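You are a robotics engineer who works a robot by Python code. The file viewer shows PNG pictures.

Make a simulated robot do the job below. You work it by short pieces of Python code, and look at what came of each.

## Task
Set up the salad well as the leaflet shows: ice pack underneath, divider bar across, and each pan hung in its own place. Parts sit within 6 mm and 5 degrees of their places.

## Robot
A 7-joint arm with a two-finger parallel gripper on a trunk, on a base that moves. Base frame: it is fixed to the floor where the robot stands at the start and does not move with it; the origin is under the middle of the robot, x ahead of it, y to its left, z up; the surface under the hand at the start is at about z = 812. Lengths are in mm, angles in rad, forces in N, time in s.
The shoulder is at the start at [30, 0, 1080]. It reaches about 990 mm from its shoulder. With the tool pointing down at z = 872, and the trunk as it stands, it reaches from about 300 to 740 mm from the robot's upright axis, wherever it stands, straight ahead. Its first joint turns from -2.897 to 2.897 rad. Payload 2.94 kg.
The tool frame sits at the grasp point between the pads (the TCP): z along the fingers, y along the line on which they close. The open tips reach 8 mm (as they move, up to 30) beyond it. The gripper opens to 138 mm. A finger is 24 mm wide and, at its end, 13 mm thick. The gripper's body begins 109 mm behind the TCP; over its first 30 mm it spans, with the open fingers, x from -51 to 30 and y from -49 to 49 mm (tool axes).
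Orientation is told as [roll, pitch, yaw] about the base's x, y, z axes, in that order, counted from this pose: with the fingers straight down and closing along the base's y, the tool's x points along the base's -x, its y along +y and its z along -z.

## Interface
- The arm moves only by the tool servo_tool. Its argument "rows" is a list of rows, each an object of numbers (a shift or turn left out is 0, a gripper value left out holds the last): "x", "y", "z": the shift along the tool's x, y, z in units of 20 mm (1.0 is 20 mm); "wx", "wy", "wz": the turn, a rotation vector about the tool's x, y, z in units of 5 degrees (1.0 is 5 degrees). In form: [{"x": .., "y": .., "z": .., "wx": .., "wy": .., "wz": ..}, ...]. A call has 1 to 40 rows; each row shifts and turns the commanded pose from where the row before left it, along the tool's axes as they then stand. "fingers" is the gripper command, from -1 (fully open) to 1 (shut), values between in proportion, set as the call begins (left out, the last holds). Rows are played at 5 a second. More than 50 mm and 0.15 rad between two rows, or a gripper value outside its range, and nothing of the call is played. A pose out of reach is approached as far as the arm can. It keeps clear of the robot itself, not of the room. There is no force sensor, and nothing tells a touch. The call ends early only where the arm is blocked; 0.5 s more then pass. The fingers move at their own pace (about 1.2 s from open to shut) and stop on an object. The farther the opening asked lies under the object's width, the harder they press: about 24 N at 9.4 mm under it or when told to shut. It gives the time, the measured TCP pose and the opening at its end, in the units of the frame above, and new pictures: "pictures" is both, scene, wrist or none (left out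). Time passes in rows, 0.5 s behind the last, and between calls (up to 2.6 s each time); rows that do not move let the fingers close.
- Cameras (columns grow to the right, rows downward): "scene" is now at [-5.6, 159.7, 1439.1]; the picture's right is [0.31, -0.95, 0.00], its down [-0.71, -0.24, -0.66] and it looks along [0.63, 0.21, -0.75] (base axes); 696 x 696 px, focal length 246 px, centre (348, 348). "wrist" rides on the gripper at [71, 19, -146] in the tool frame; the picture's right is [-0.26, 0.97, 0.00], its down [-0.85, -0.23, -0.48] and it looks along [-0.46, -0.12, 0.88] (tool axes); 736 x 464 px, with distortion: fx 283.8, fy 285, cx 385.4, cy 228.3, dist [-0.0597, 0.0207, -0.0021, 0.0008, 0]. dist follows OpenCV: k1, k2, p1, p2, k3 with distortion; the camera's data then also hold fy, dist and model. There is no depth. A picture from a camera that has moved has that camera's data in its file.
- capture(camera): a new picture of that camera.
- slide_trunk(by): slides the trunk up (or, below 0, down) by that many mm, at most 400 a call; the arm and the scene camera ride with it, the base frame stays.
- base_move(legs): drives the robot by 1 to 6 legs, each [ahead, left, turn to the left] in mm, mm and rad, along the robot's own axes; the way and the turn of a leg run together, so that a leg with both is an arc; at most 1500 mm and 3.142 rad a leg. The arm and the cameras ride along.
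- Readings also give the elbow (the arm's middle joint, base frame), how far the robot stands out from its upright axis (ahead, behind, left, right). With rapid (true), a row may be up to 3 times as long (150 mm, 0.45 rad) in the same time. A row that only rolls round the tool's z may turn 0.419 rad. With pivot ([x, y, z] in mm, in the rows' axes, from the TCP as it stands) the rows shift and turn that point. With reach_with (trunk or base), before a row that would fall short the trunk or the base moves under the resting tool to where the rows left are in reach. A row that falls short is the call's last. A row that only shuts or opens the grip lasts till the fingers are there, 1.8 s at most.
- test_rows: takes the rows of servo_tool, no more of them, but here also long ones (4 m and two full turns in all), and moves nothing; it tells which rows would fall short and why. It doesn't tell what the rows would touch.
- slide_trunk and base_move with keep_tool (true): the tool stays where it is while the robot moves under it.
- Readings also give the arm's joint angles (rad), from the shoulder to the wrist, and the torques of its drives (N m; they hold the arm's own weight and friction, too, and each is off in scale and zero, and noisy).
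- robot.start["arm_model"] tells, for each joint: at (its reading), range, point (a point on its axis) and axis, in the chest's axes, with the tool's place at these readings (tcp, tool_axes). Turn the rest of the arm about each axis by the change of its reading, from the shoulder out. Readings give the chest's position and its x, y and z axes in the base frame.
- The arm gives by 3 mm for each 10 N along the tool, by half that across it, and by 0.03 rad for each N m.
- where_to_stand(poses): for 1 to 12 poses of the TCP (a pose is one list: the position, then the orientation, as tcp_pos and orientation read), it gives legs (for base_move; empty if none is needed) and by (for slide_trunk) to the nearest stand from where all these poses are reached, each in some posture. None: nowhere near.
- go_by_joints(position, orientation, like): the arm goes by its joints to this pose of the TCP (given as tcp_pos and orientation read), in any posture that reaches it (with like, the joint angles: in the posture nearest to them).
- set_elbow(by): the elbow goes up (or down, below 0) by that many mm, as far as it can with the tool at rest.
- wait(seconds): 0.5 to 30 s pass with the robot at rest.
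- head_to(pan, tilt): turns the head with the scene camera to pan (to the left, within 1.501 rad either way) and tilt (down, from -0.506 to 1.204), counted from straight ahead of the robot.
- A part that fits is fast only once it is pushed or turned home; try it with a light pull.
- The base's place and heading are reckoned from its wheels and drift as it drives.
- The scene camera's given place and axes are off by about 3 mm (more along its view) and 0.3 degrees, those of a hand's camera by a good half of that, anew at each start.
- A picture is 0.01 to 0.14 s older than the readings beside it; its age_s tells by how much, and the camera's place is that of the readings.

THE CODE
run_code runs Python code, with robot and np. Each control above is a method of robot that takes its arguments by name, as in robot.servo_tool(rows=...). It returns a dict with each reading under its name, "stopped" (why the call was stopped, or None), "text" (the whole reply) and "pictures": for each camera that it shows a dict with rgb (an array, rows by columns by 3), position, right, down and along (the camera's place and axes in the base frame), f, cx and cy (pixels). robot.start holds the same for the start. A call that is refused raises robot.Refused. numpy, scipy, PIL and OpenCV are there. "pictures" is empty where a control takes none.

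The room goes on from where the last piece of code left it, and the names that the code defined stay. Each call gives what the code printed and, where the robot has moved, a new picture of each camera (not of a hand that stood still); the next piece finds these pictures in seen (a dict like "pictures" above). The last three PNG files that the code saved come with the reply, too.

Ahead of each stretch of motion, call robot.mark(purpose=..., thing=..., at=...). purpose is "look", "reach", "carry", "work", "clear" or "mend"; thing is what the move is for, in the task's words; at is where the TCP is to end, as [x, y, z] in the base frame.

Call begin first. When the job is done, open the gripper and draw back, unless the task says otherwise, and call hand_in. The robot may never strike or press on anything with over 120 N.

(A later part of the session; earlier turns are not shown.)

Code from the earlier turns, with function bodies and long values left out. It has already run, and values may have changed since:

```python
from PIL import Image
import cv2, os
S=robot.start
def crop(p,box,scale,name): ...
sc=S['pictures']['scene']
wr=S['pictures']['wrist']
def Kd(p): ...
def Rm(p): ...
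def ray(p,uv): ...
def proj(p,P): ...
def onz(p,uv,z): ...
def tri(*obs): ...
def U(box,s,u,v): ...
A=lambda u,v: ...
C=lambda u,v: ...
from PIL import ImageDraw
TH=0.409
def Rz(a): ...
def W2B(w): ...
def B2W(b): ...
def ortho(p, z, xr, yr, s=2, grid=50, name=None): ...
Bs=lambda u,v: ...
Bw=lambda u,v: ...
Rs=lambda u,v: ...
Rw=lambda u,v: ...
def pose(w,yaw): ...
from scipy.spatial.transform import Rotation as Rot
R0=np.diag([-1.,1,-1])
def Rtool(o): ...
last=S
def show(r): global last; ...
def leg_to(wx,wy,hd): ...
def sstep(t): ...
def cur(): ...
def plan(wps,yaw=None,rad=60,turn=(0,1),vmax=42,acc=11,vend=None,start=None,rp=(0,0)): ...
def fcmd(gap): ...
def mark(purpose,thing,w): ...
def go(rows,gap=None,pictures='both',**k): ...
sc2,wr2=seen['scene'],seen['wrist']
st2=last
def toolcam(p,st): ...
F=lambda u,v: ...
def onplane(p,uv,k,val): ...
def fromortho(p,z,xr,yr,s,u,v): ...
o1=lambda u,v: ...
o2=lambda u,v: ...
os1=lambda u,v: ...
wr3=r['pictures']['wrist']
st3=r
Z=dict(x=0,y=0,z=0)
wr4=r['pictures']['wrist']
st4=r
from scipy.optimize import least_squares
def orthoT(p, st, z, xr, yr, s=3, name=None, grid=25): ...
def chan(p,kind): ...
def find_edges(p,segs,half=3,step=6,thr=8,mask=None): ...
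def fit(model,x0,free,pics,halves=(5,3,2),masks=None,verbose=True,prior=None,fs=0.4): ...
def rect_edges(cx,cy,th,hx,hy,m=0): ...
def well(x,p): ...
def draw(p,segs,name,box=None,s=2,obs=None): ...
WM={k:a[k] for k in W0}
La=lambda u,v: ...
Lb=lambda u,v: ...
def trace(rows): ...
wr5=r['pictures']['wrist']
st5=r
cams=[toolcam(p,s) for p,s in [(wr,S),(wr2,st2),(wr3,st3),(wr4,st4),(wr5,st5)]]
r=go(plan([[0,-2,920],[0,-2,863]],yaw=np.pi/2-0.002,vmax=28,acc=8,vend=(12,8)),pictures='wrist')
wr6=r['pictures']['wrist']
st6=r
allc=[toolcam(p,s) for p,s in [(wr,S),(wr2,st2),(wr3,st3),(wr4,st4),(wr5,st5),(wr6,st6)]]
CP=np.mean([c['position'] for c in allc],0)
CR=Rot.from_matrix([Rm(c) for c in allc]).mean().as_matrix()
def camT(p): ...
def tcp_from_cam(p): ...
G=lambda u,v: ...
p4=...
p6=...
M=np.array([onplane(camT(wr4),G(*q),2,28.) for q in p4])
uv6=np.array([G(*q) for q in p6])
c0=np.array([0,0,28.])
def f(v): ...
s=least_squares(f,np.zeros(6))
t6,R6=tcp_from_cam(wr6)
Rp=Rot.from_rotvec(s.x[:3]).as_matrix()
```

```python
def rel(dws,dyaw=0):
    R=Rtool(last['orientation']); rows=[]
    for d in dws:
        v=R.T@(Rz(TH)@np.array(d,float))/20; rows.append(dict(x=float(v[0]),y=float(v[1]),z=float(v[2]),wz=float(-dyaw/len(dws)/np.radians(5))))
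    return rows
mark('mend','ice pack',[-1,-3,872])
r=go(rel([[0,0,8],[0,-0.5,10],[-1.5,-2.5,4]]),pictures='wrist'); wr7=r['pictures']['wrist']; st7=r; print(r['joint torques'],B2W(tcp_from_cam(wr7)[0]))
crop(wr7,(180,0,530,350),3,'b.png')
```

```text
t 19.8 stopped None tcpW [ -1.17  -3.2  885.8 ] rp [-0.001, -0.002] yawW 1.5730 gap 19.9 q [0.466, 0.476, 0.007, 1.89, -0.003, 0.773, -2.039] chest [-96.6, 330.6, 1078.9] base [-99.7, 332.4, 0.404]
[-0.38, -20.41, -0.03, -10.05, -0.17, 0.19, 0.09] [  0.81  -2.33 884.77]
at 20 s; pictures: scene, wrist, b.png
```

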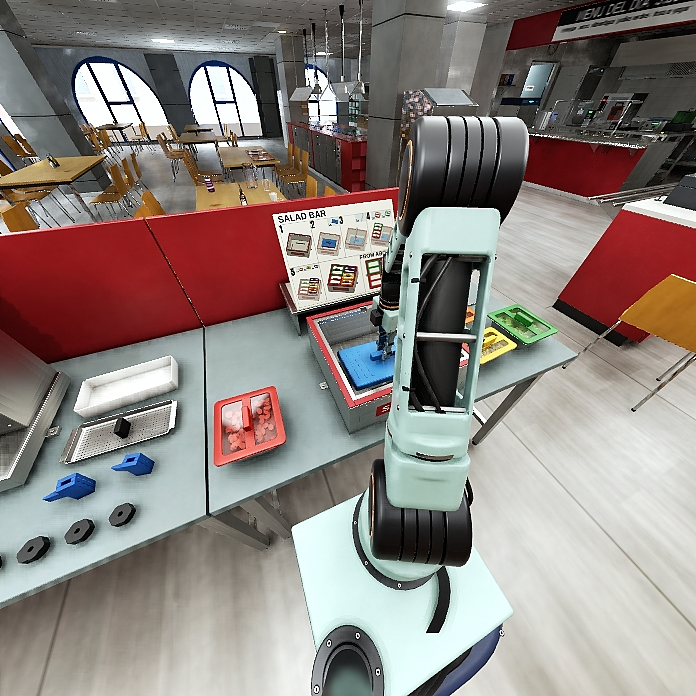

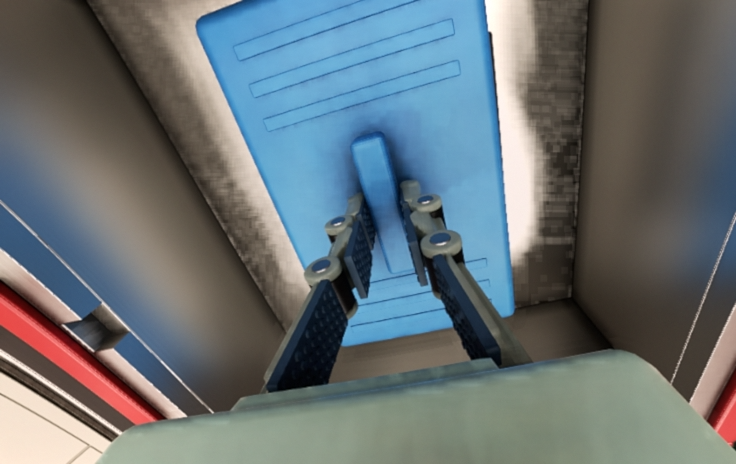

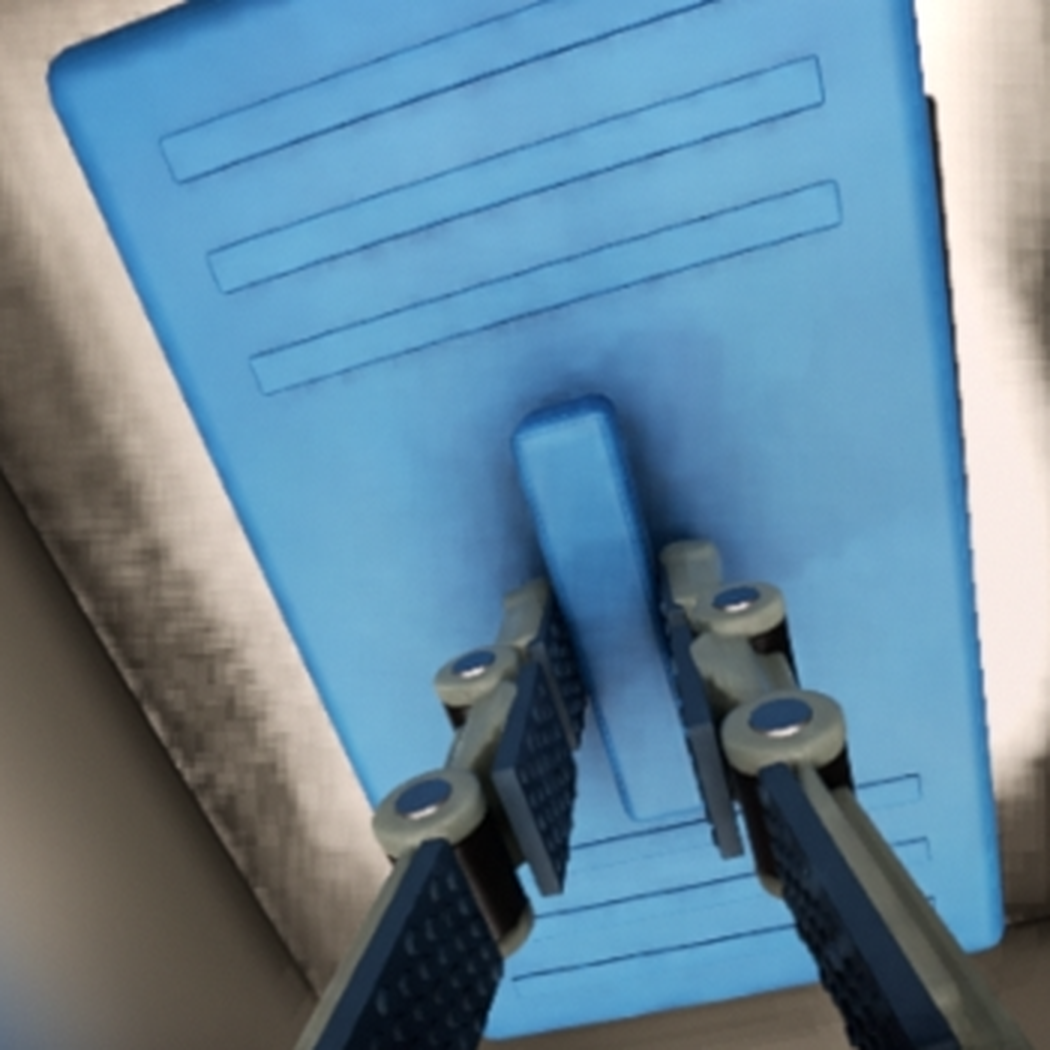

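```python
M=np.array([onplane(camT(wr4),G(*q),2,32.) for q in p4]); c0=np.array([(M[7,0]+M[9,0])/4+M[10,0]/2,(M[[2,3,6,7],1].mean()+M[[4,5,8,9],1].mean())/2,32.]); print('centre in hand',c0,'stripe w',M[8,1]-M[6,1])
p7=[(160,140),(180,184),(207,256),(226,294),(816,56),(823,103),(249,358),(266,395),(835,181),(841,225),(919,774),(927,839),(934,899)]
def packpose(p,pts):
    uv=np.array([G(*q) for q in pts])
    s=least_squares(lambda v:(proj(camT(p),(M-c0)@Rot.from_rotvec(v[:3]).as_matrix().T+c0+v[3:])-uv).ravel(),np.zeros(6))
    t,R=tcp_from_cam(p); Rp=Rot.from_rotvec(s.x[:3]).as_matrix(); print(np.round(s.x,4).tolist())
    for e in (128,0,-128): print(e,B2W(t+R@(Rp@np.array([e,0,0.])+c0+s.x[3:])),B2W(t+R@(Rp@np.array([e,0,30.])+c0+s.x[3:])))
packpose(wr6,p6); packpose(wr7,p7)
for z in (820,824,828): print(z,B2W(onz(wr7,G(933,96),z)))
ortho(wr7,812,(-170,170),(-180,180),3,name='a.png'); ortho(wr6,812,(-170,170),(-180,180),3,name='b.png'); ortho(wr,812,(-170,170),(-180,180),3,name='c.png')
```

```text
centre in hand [-1.14  1.2  32.  ] stripe w 119.53677683289195
[0.0095, -0.056, 0.0048, -0.4567, 0.1735, -0.1357]
128 [  -0.47 -125.14  841.58] [   0.07 -123.51  811.63]
0 [  0.06   2.67 848.53] [  0.6    4.3  818.58]
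-128 [  0.6  130.48 855.48] [  1.14 132.1  825.53]
[0.0055, -0.0557, 0.0041, -0.5823, 0.031, -1.0557]
128 [  -0.66 -128.44  846.79] [  -0.42 -126.79  816.84]
0 [ -0.35  -0.63 853.83] [ -0.11   1.02 823.87]
-128 [ -0.03 127.18 860.86] [  0.21 128.83 830.91]
820 [-89.3  -80.34 820.  ]
824 [-87.98 -80.2  824.  ]
828 [-86.65 -80.06 828.  ]
at 20 s; pictures: a.png, b.png, c.png
```

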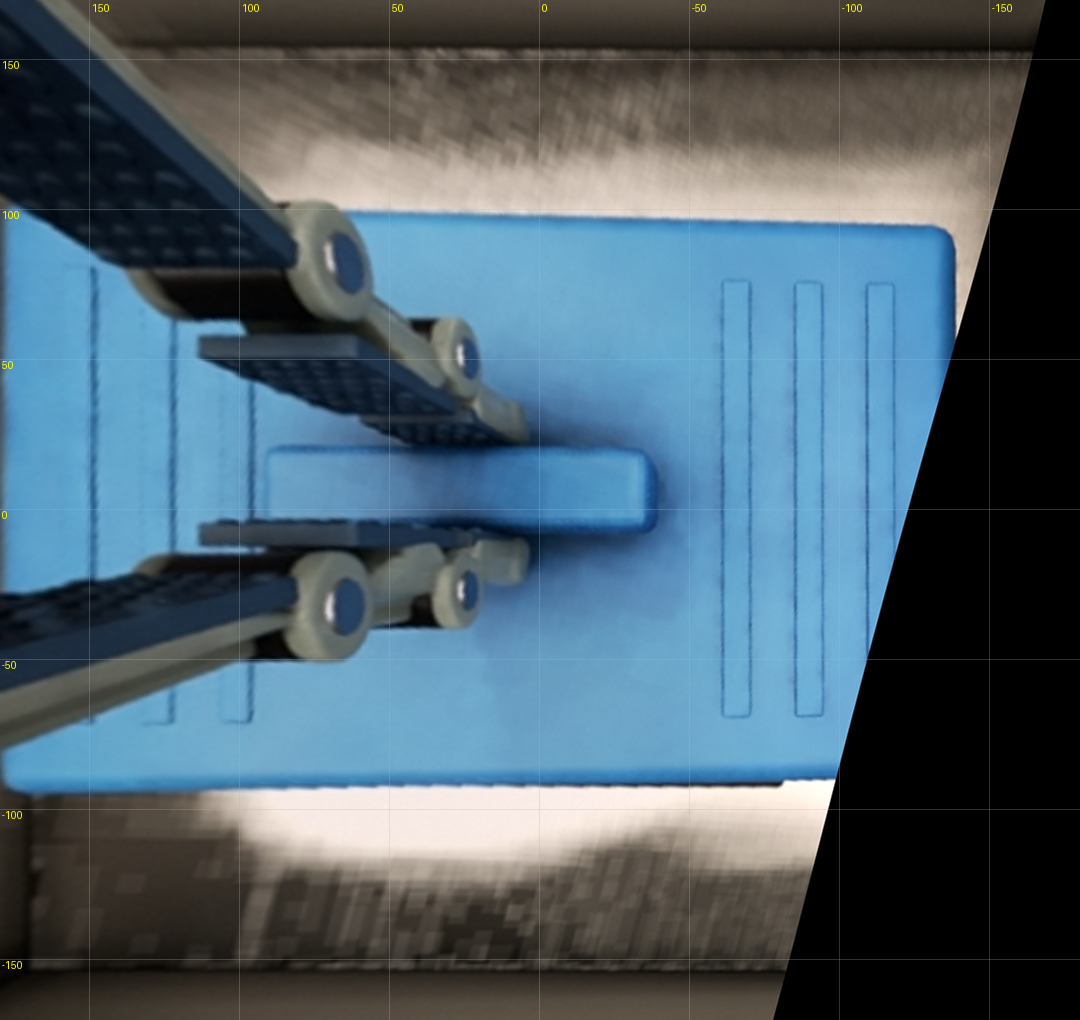

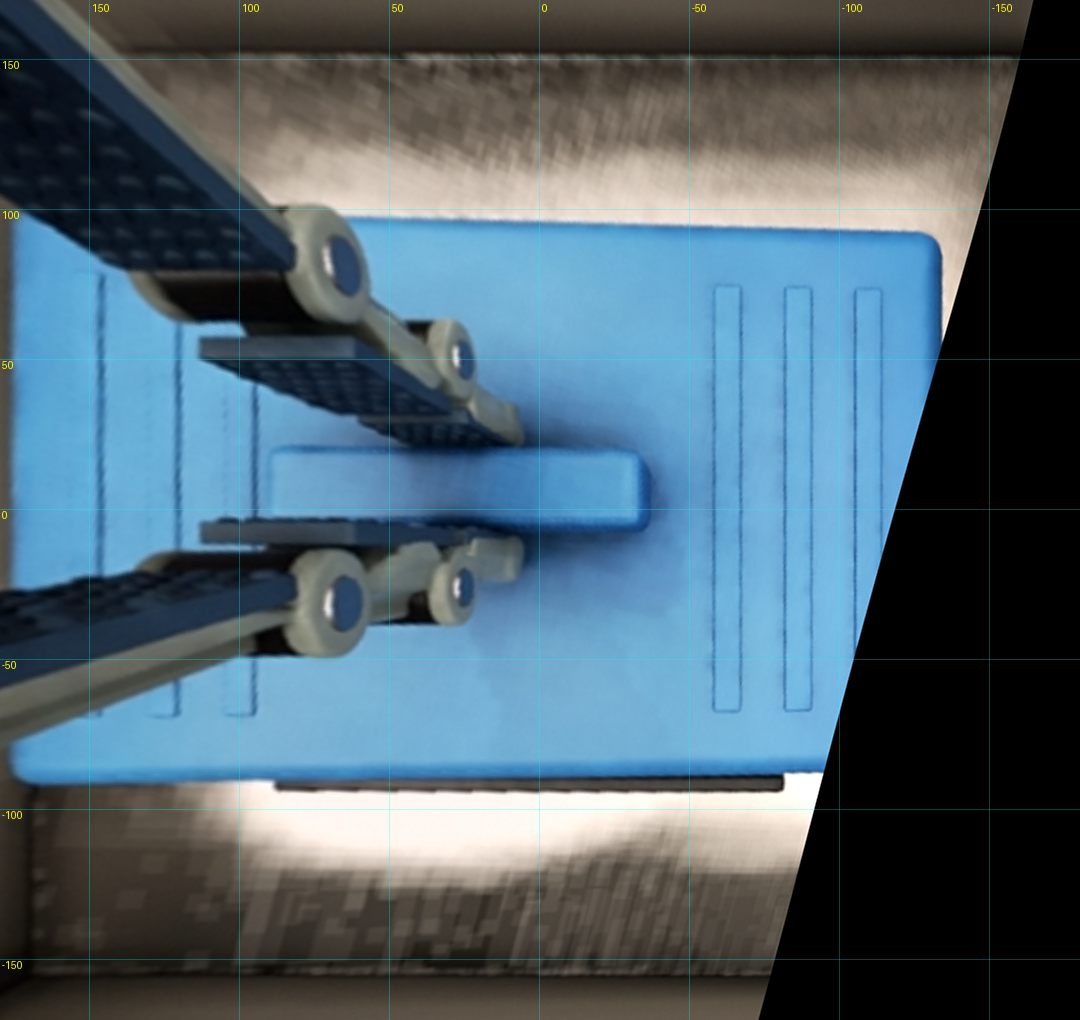

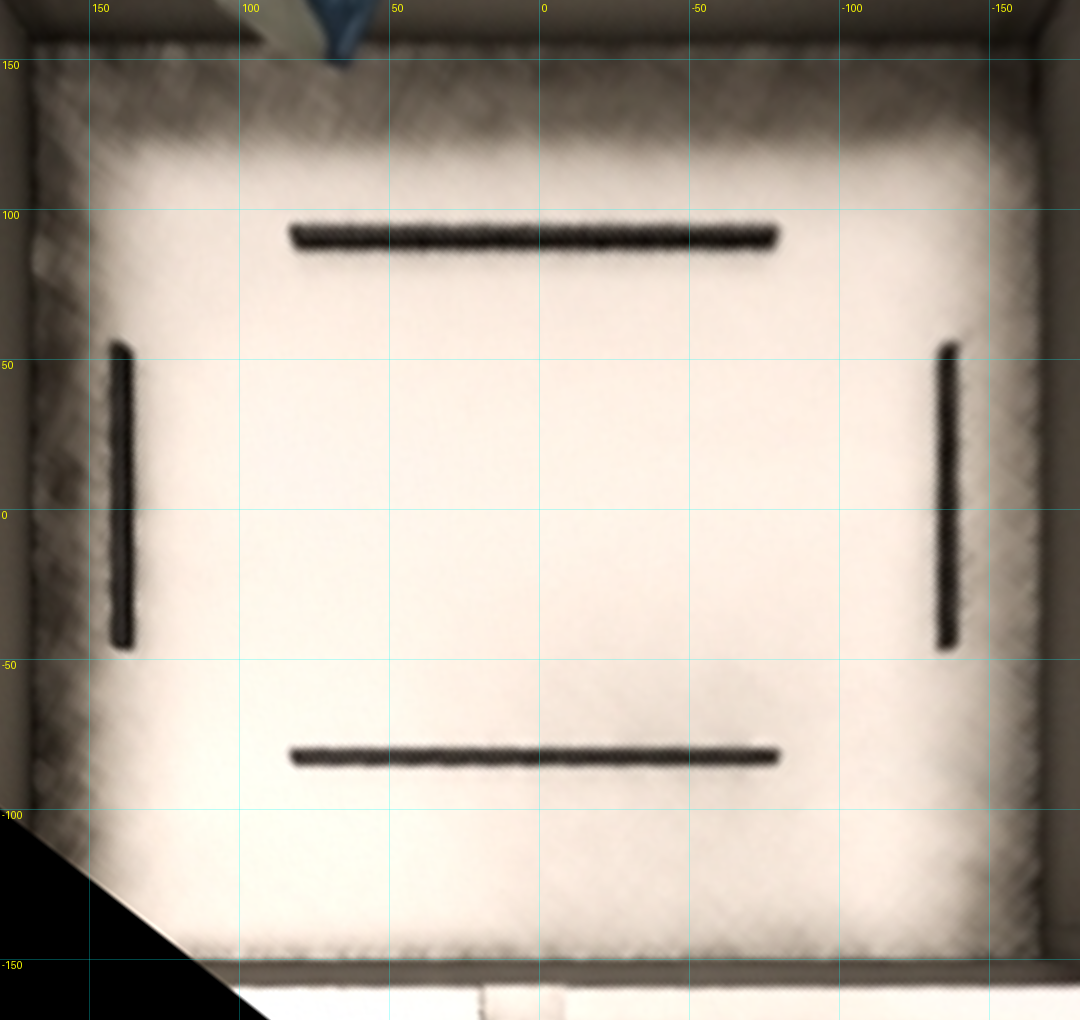

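```python
# track the commanded pose from here on (it persists between calls)
t7,R7=tcp_from_cam(wr7)
CMD=[(t7+np.array(st7['tcp_pos']))/2+np.array([0,0,0.7]),Rtool([0,0,TH+np.pi/2+0.001])]
def cur(): return CMD[0].copy(),CMD[1].copy()
def advance(rows):
    p,R=cur()
    for r_ in rows:
        g=lambda *k:np.array([r_.get(i,0.) for i in k])
        p=p+R@g('x','y','z')*20; R=R@Rot.from_rotvec(g('wx','wy','wz')*np.radians(5)).as_matrix()
    CMD[0],CMD[1]=p,R
LOG=[]
def go(rows,gap=None,pictures='both',**k):
    if gap is not None: k['fingers']=fcmd(gap)
    if pictures: k['pictures']=pictures
    r=show(robot.servo_tool(rows=rows,**k)); advance(rows); LOG.append((r,cur()))
    dR=Rot.from_matrix(Rtool(r['orientation'])@CMD[1].T).as_rotvec()@Rz(TH)
    print('   cmd',B2W(CMD[0]),'meas-cmd',B2W(r['tcp_pos'])-B2W(CMD[0]),'cam-cmd',B2W(tcp_from_cam(r['pictures']['wrist'])[0])-B2W(CMD[0]) if 'wrist' in r['pictures'] else '','dR',np.round(dR,3).tolist(),'tau',r['joint torques'])
    return r
def rel(dws,dyaw=0):
    R=CMD[1]; rows=[]
    for d in dws:
        v=R.T@(Rz(TH)@np.array(d,float))/20; rows.append(dict(x=float(v[0]),y=float(v[1]),z=float(v[2]),wz=float(-dyaw/len(dws)/np.radians(5))))
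    return rows
mark('carry','ice pack',[0,-3,872])
r=go(rel([[0,-0.8,-4],[0,0,-6],[0,0,-4]])); wr8=r['pictures']['wrist']
crop(wr8,(180,0,530,350),3,'b.png')
```

```text
t 20.7 stopped None tcpW [ -0.53  -3.48 874.4 ] rp [-0.002, 0.006] yawW 1.5760 gap 19.9 q [0.44, 0.499, -0.021, 1.899, 0.01, 0.74, -2.049] chest [-96.1, 330.6, 1080.0] base [-99.8, 332.4, 0.404]
   cmd [ -0.18  -3.56 871.99] meas-cmd [-0.35  0.09  2.41] cam-cmd [-0.61  0.53  1.84] dR [-0.006, -0.002, 0.004] tau [0.44, -17.72, -0.83, -8.3, -0.21, 0.04, 0.1]
at 21 s; pictures: scene, wrist, b.png
```

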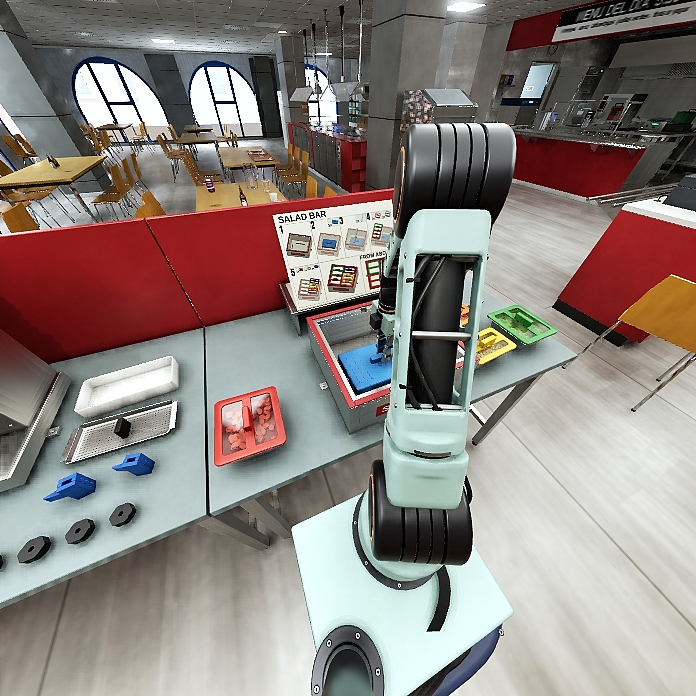

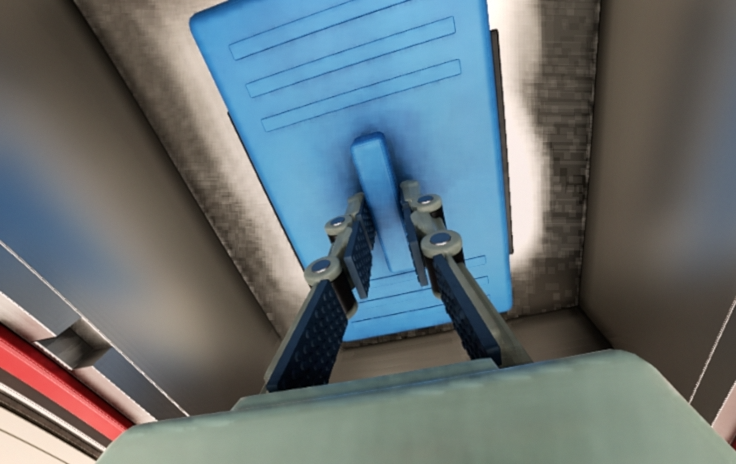

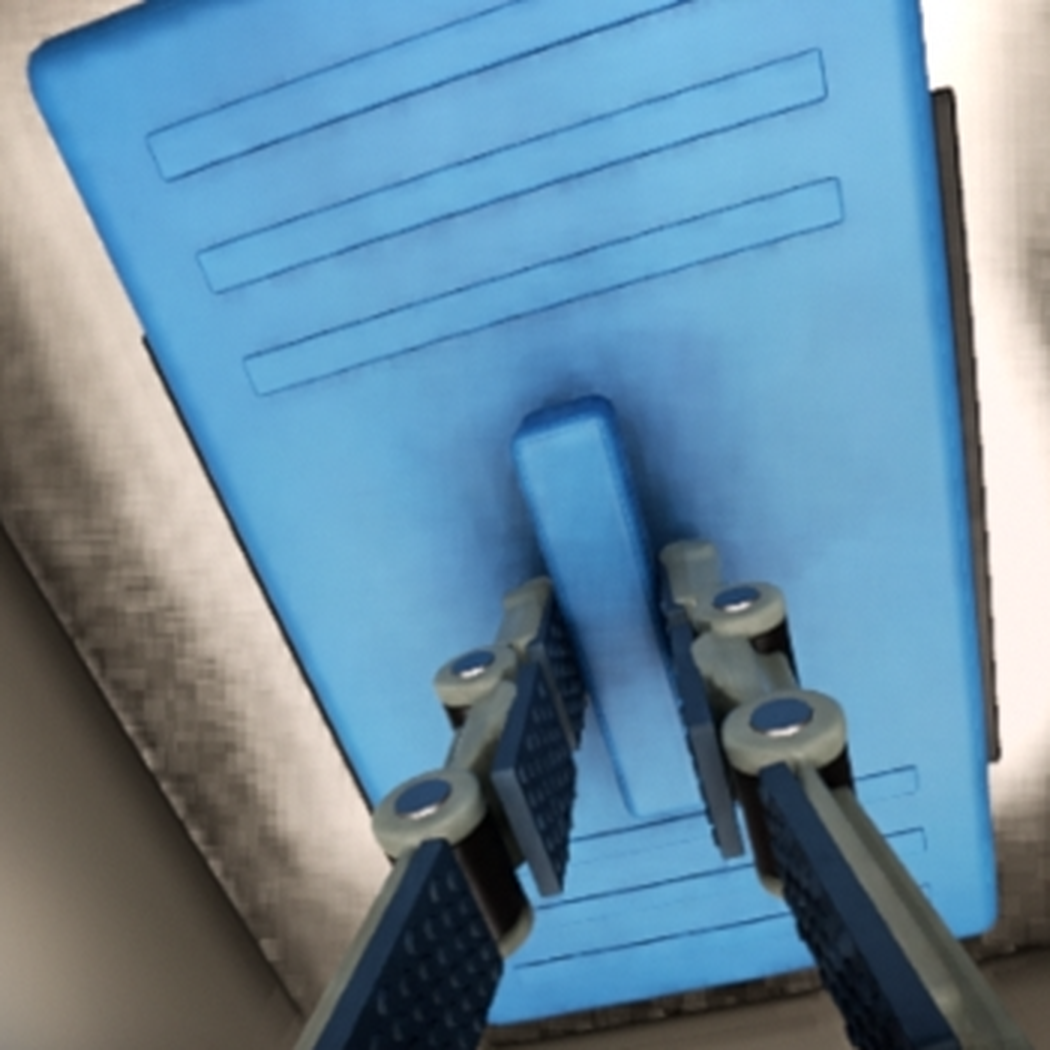

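```python
mark('clear','ice pack',[20,-60,1100])
rows=[dict(Z),dict(Z)]+plan([[0,-3.5,1000],[20,-60,1100]],yaw=np.pi/2,rad=70)
r=go(rows,gap=50); wr9=r['pictures']['wrist']; st9=r
w9=fit(well,dict(WM,cx=0,cy=-2),['cx','cy','th','zl'],[wr9])
ortho(wr9,842,(-170,170),(-180,180),3,name='a.png'); ortho(wr9,936,(-200,200),(-210,210),2.5,name='b.png')
```

```text
t 25.1 stopped None tcpW [  20.17  -60.08 1100.  ] rp [-0.006, -0.002] yawW 1.5750 gap 50.0 q [0.525, 0.367, -0.026, 1.393, 0.014, 1.379, -2.135] chest [-96.2, 330.4, 1079.8] base [-99.7, 332.4, 0.404]
   cmd [  20.  -60. 1100.] meas-cmd [ 0.17 -0.08  0.  ] cam-cmd [ 0.87 -0.88 -0.22] dR [0.002, -0.006, 0.004] tau [-0.47, -15.28, -0.12, -9.04, -0.13, 0.15, 0.09]
{'cx': -1.3, 'cy': -1.6, 'th': -0.0027, 'zl': 936.6} n [507] med|r| 0.32
at 25 s; pictures: scene, wrist, a.png, b.png
```

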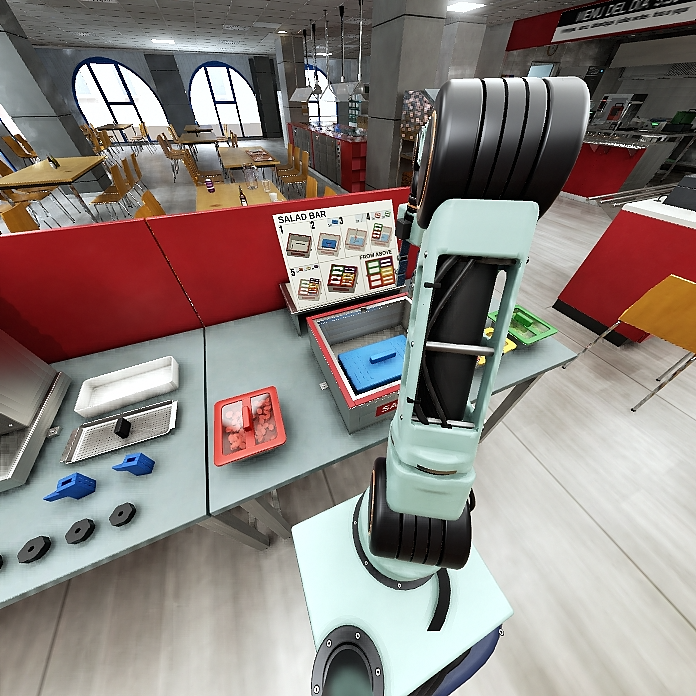

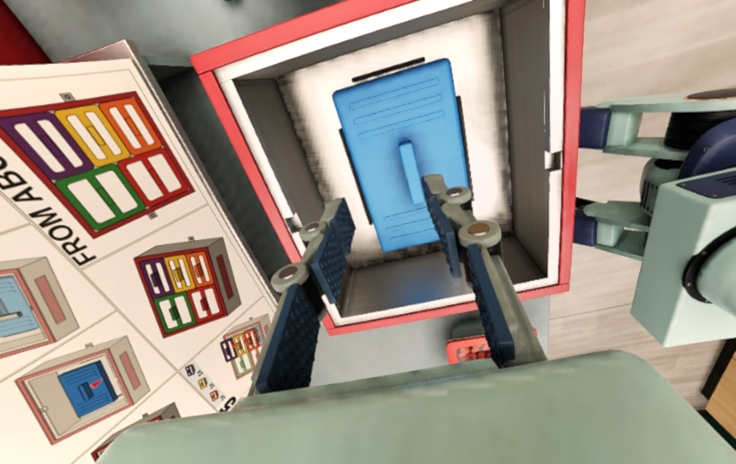

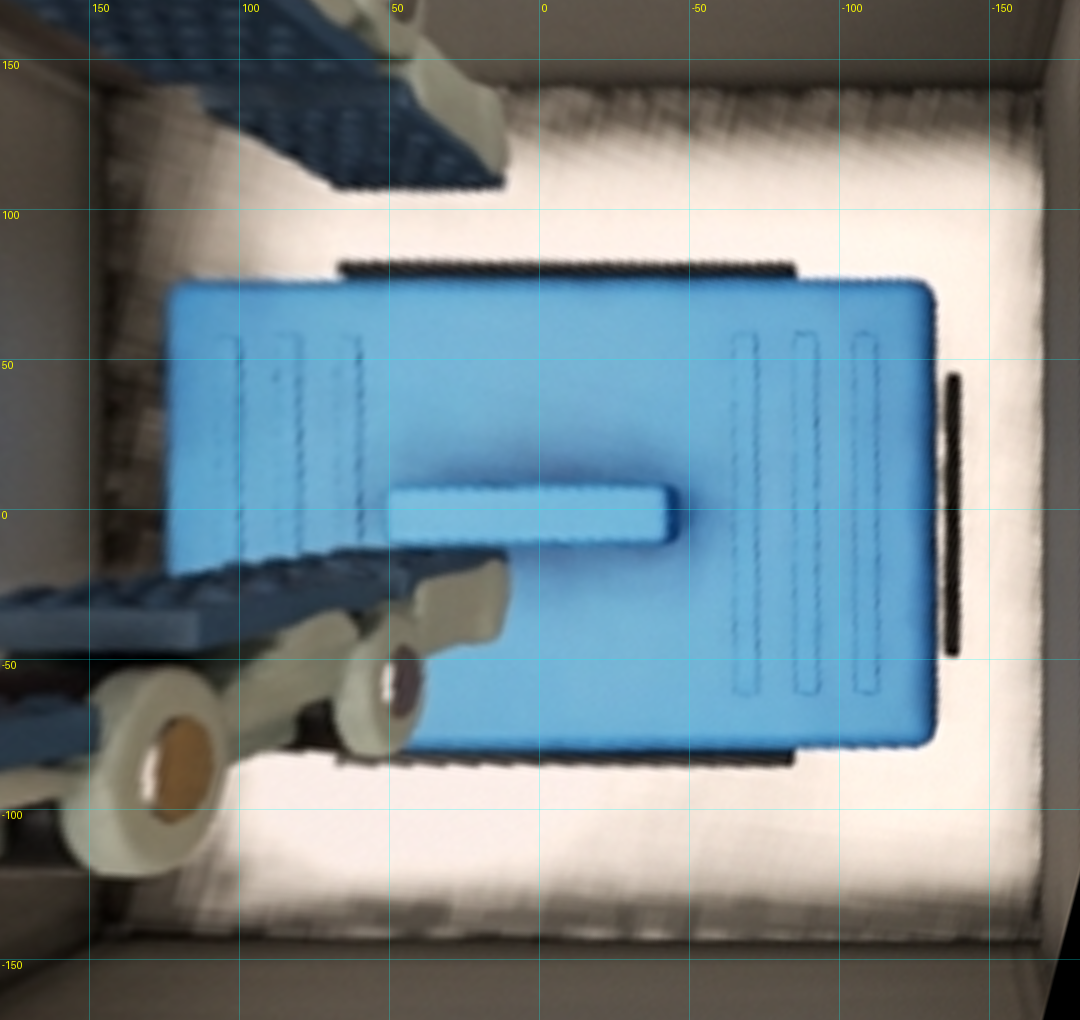

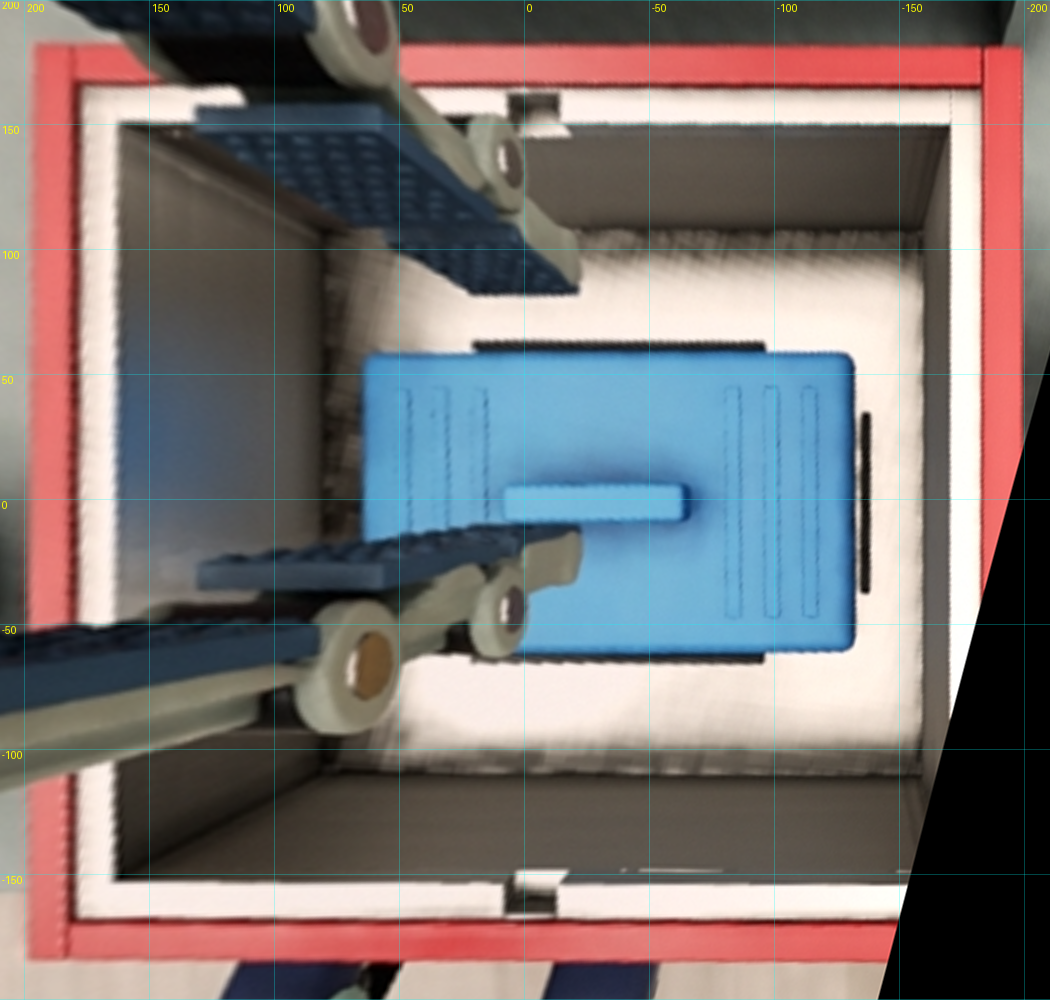

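```python
im=Image.fromarray(wr9['rgb']).crop((0,40,290,464)).rotate(-100,expand=True,resample=Image.BICUBIC); im.resize((im.width*3,im.height*3),Image.LANCZOS).save('a.png')
def drive(wx,wy):
    global CMD
    x0,y0,h0=last['robot x, y, heading']
    r=show(robot.base_move(legs=[leg_to(wx,wy,0.0)]))
    x1,y1,h1=r['robot x, y, heading']
    p=Rz(h1-h0)@(CMD[0]-[x0,y0,0])+[x1,y1,0]; CMD[0]=p; CMD[1]=Rz(h1-h0)@CMD[1]
    print('   cmd',B2W(p),'meas-cmd',B2W(r['tcp_pos'])-B2W(p),'base',B2W([x1,y1,0]))
    return r
mark('reach','divider bar',[165,-435,835])
r=drive(-440,-115)
```

```text
t 28.5 stopped None tcpW [  28.85 -382.53 1100.2 ] rp [-0.007, -0.003] yawW 1.5830 gap 50.0 q [0.525, 0.368, -0.024, 1.393, 0.016, 1.379, -2.135] chest [37.9, 32.3, 1080.6] base [36.0, 31.5, 0.41]
   cmd [  26.45 -387.23 1100.  ] meas-cmd [2.4  4.71 0.2 ] base [-443.33 -120.1     0.  ]
at 28 s; pictures: scene, wrist, a.png
```

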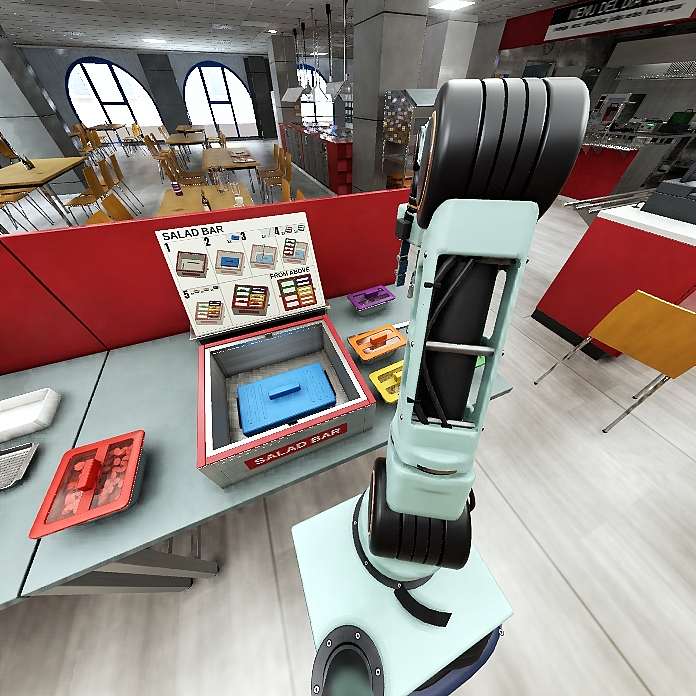

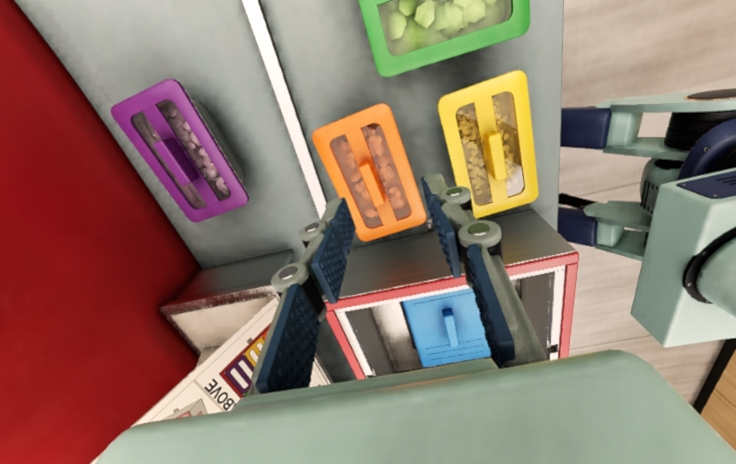

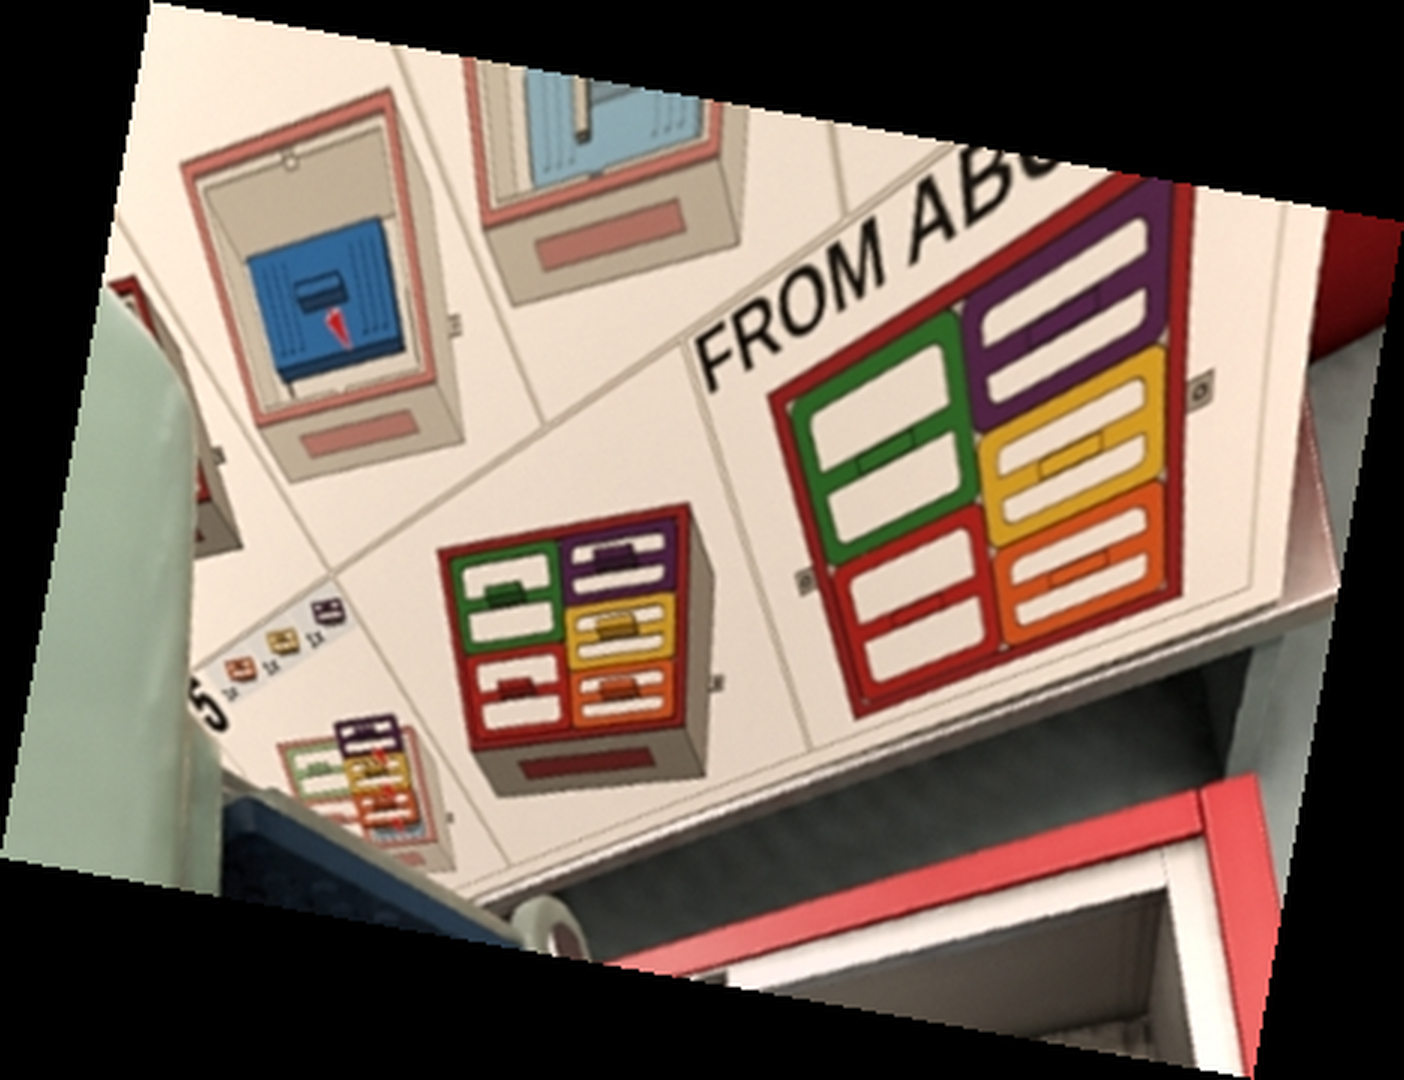

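```python
sc10,wr10=seen['scene'],seen['wrist']; st10=last
t,R=tcp_from_cam(wr10); print(B2W(t),Rot.from_matrix(R@R0).as_euler('xyz')-[0,0,TH])
CMD[0]=(t+np.array(last['tcp_pos']))/2; CMD[1]=Rtool([0,0,TH+np.pi/2+0.007])
w10=fit(well,dict(WM,cx=0,cy=-2),['cx','cy','th','zl'],[sc10])
w10=fit(well,dict(WM,cx=0,cy=-2),['cx','cy','th'],[wr10])
ortho(wr10,815,(60,260),(-640,-230),3,name='a.png',grid=20); ortho(wr,815,(60,260),(-640,-230),3,name='b.png',grid=20); ortho(sc,815,(60,260),(-640,-230),3,name='c.png',grid=20)
```

```text
[  27.3  -380.95 1100.09] [-0.01 -0.    1.58]
{'cx': 1.0, 'cy': -3.4, 'th': -0.002, 'zl': 934.0} n [669] med|r| 0.18
{'cx': -6.4, 'cy': 5.4, 'th': -0.0022} n [302] med|r| 0.34
at 28 s; pictures: a.png, b.png, c.png
```

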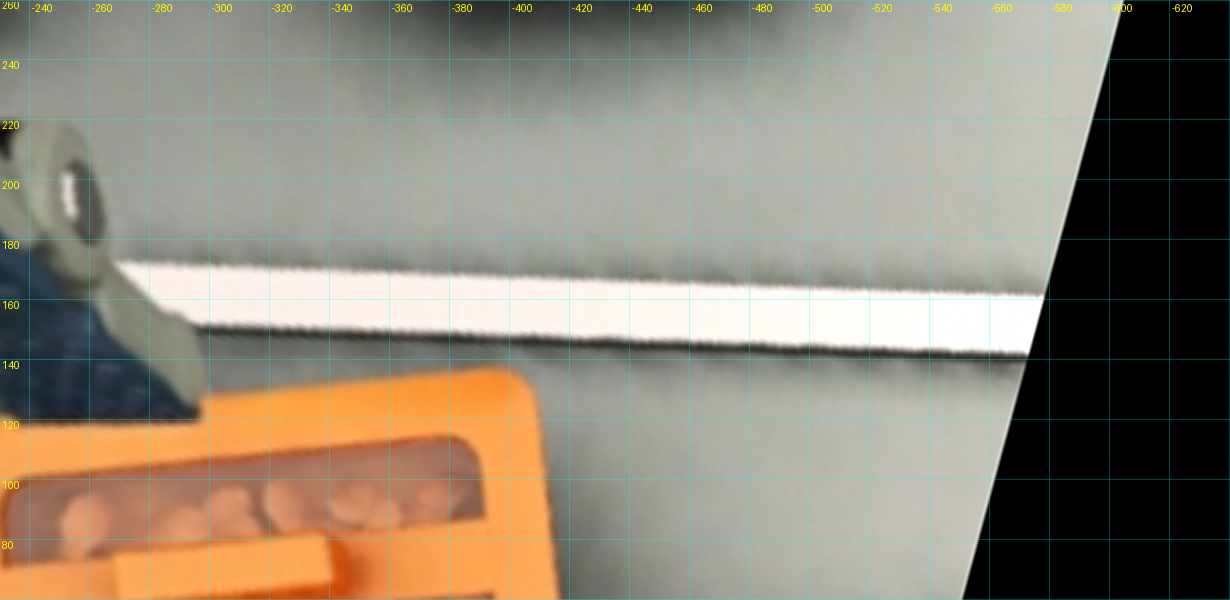

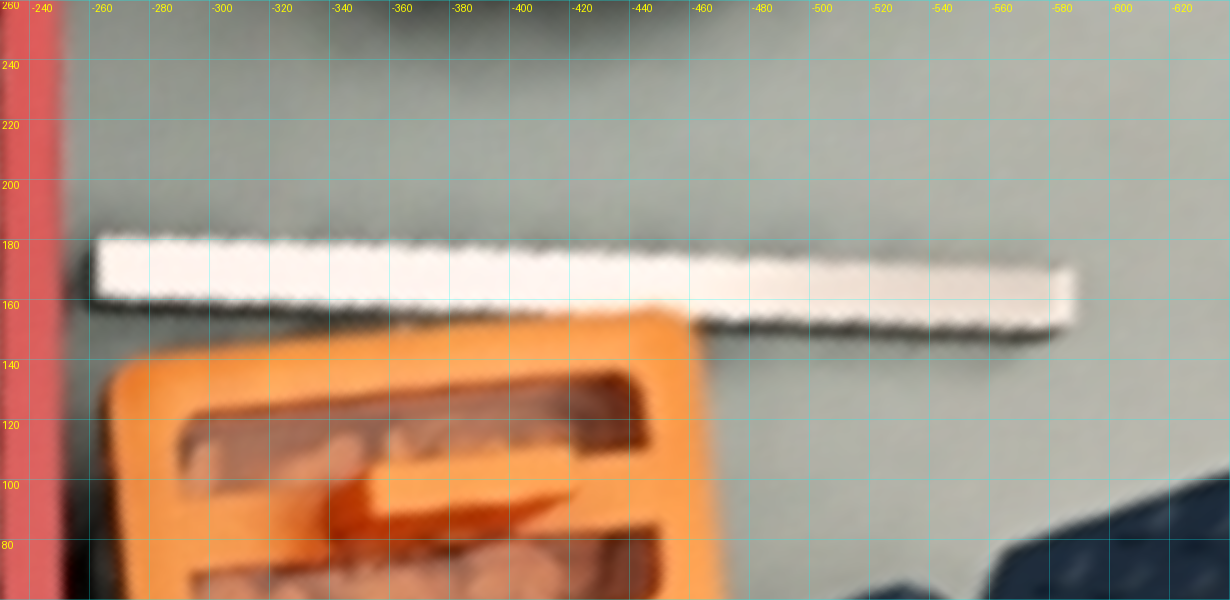

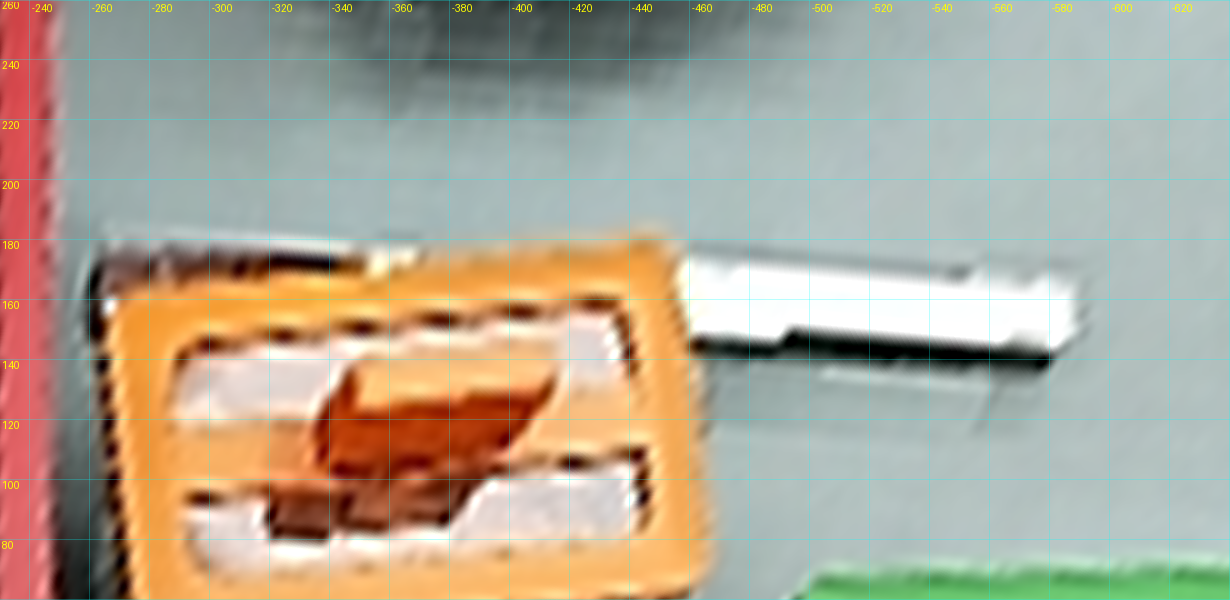

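```python
ortho(wr10,868,(-200,400),(-640,-200),2,name='a.png',grid=50)
# side view of the fingers: project the picture on the tool plane x=+14
def sideT(p,x,name):
    s=5; zs=-115+(np.arange(150*s)+.5)/s; ys=-80+(np.arange(160*s)+.5)/s
    Zz,Y=np.meshgrid(zs,ys,indexing='ij'); uv=proj(camT(p),np.stack([np.full_like(Y,x),Y,Zz],-1)).astype(np.float32)
    I=Image.fromarray(cv2.remap(p['rgb'],uv[...,0],uv[...,1],cv2.INTER_CUBIC)); D=ImageDraw.Draw(I,'RGBA')
    for z in range(-110,36,10): D.line([(0,(z+115)*s),(I.width,(z+115)*s)],fill=(0,255,255,60)); D.text((2,(z+115)*s),str(z),fill=(255,255,0))
    for y in range(-80,80,10): D.line([((y+80)*s,0),((y+80)*s,I.height)],fill=(0,255,255,60)); D.text(((y+80)*s,2),str(y),fill=(255,255,0))
    I.save(name)
sideT(wr10,13,'b.png'); sideT(wr8,13,'c.png')
```

```text
at 28 s; pictures: a.png, b.png, c.png
```

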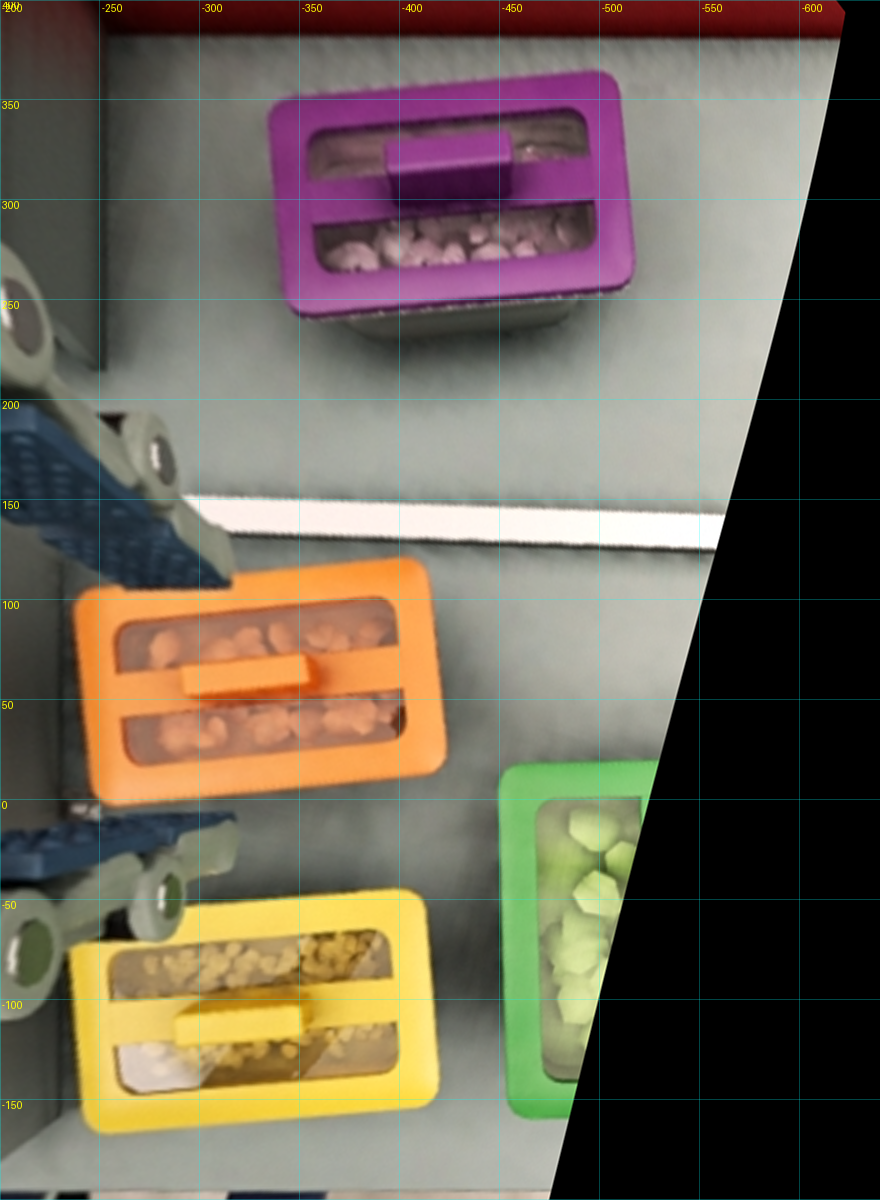

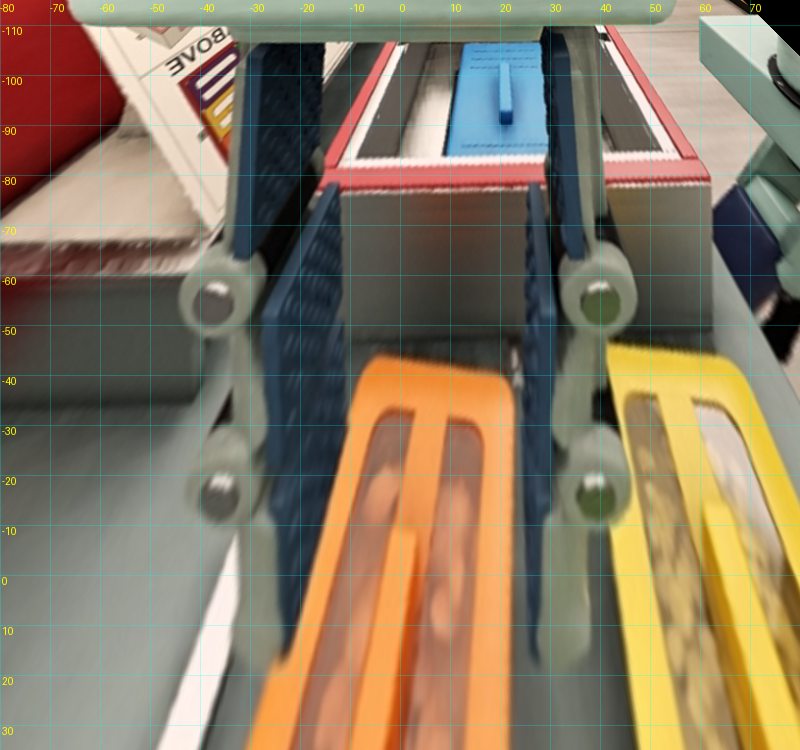

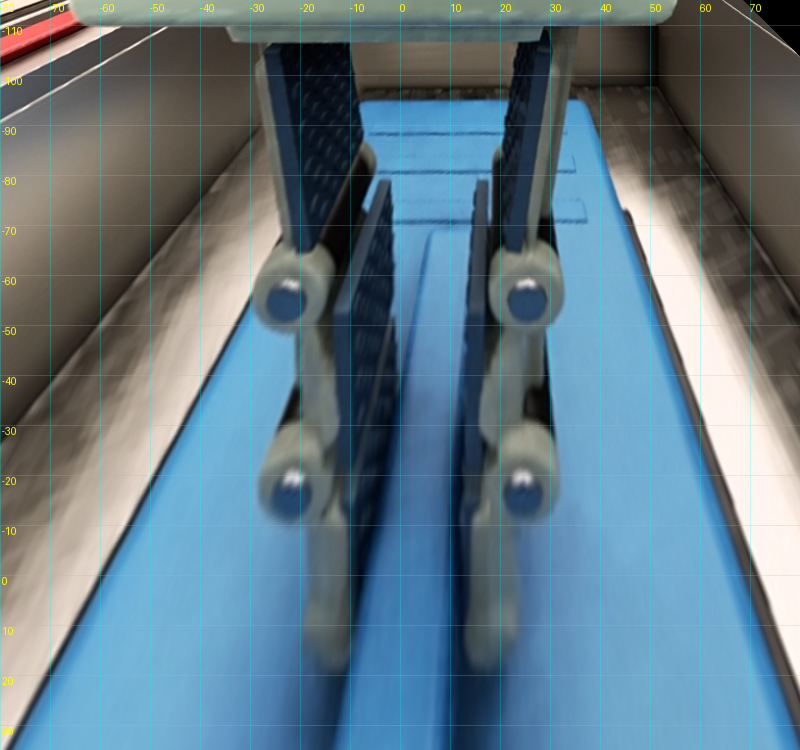

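```python
mark('reach','divider bar',[158,-432,826])
rows=plan([[158,-432,1010],[158,-432,915]],yaw=np.pi/2-0.034,rad=80)
print(robot.test_rows(rows=rows)['text'])
r=go(rows,gap=38); wr11=r['pictures']['wrist']; sc11=r['pictures']['scene']; st11=r
ortho(wr11,812,(60,260),(-640,-230),3,name='a.png',grid=20); ortho(wr10,812,(60,260),(-640,-230),3,name='b.png',grid=20)
```

```text
every row is in reach
t 31.0 stopped None tcpW [ 157.81 -431.01  914.4 ] rp [-0.003, -0.007] yawW 1.5480 gap 37.9 q [0.504, 0.922, -0.007, 0.99, 0.014, 1.23, -2.058] chest [37.7, 32.2, 1080.6] base [36.0, 31.4, 0.41]
   cmd [ 158. -432.  915.] meas-cmd [-0.19  0.99 -0.6 ] cam-cmd [-0.92  0.43  0.42] dR [0.007, -0.003, 0.011] tau [-0.21, -22.95, 0.1, -8.23, -0.11, 0.01, 0.05]
at 31 s; pictures: scene, wrist, a.png, b.png
```

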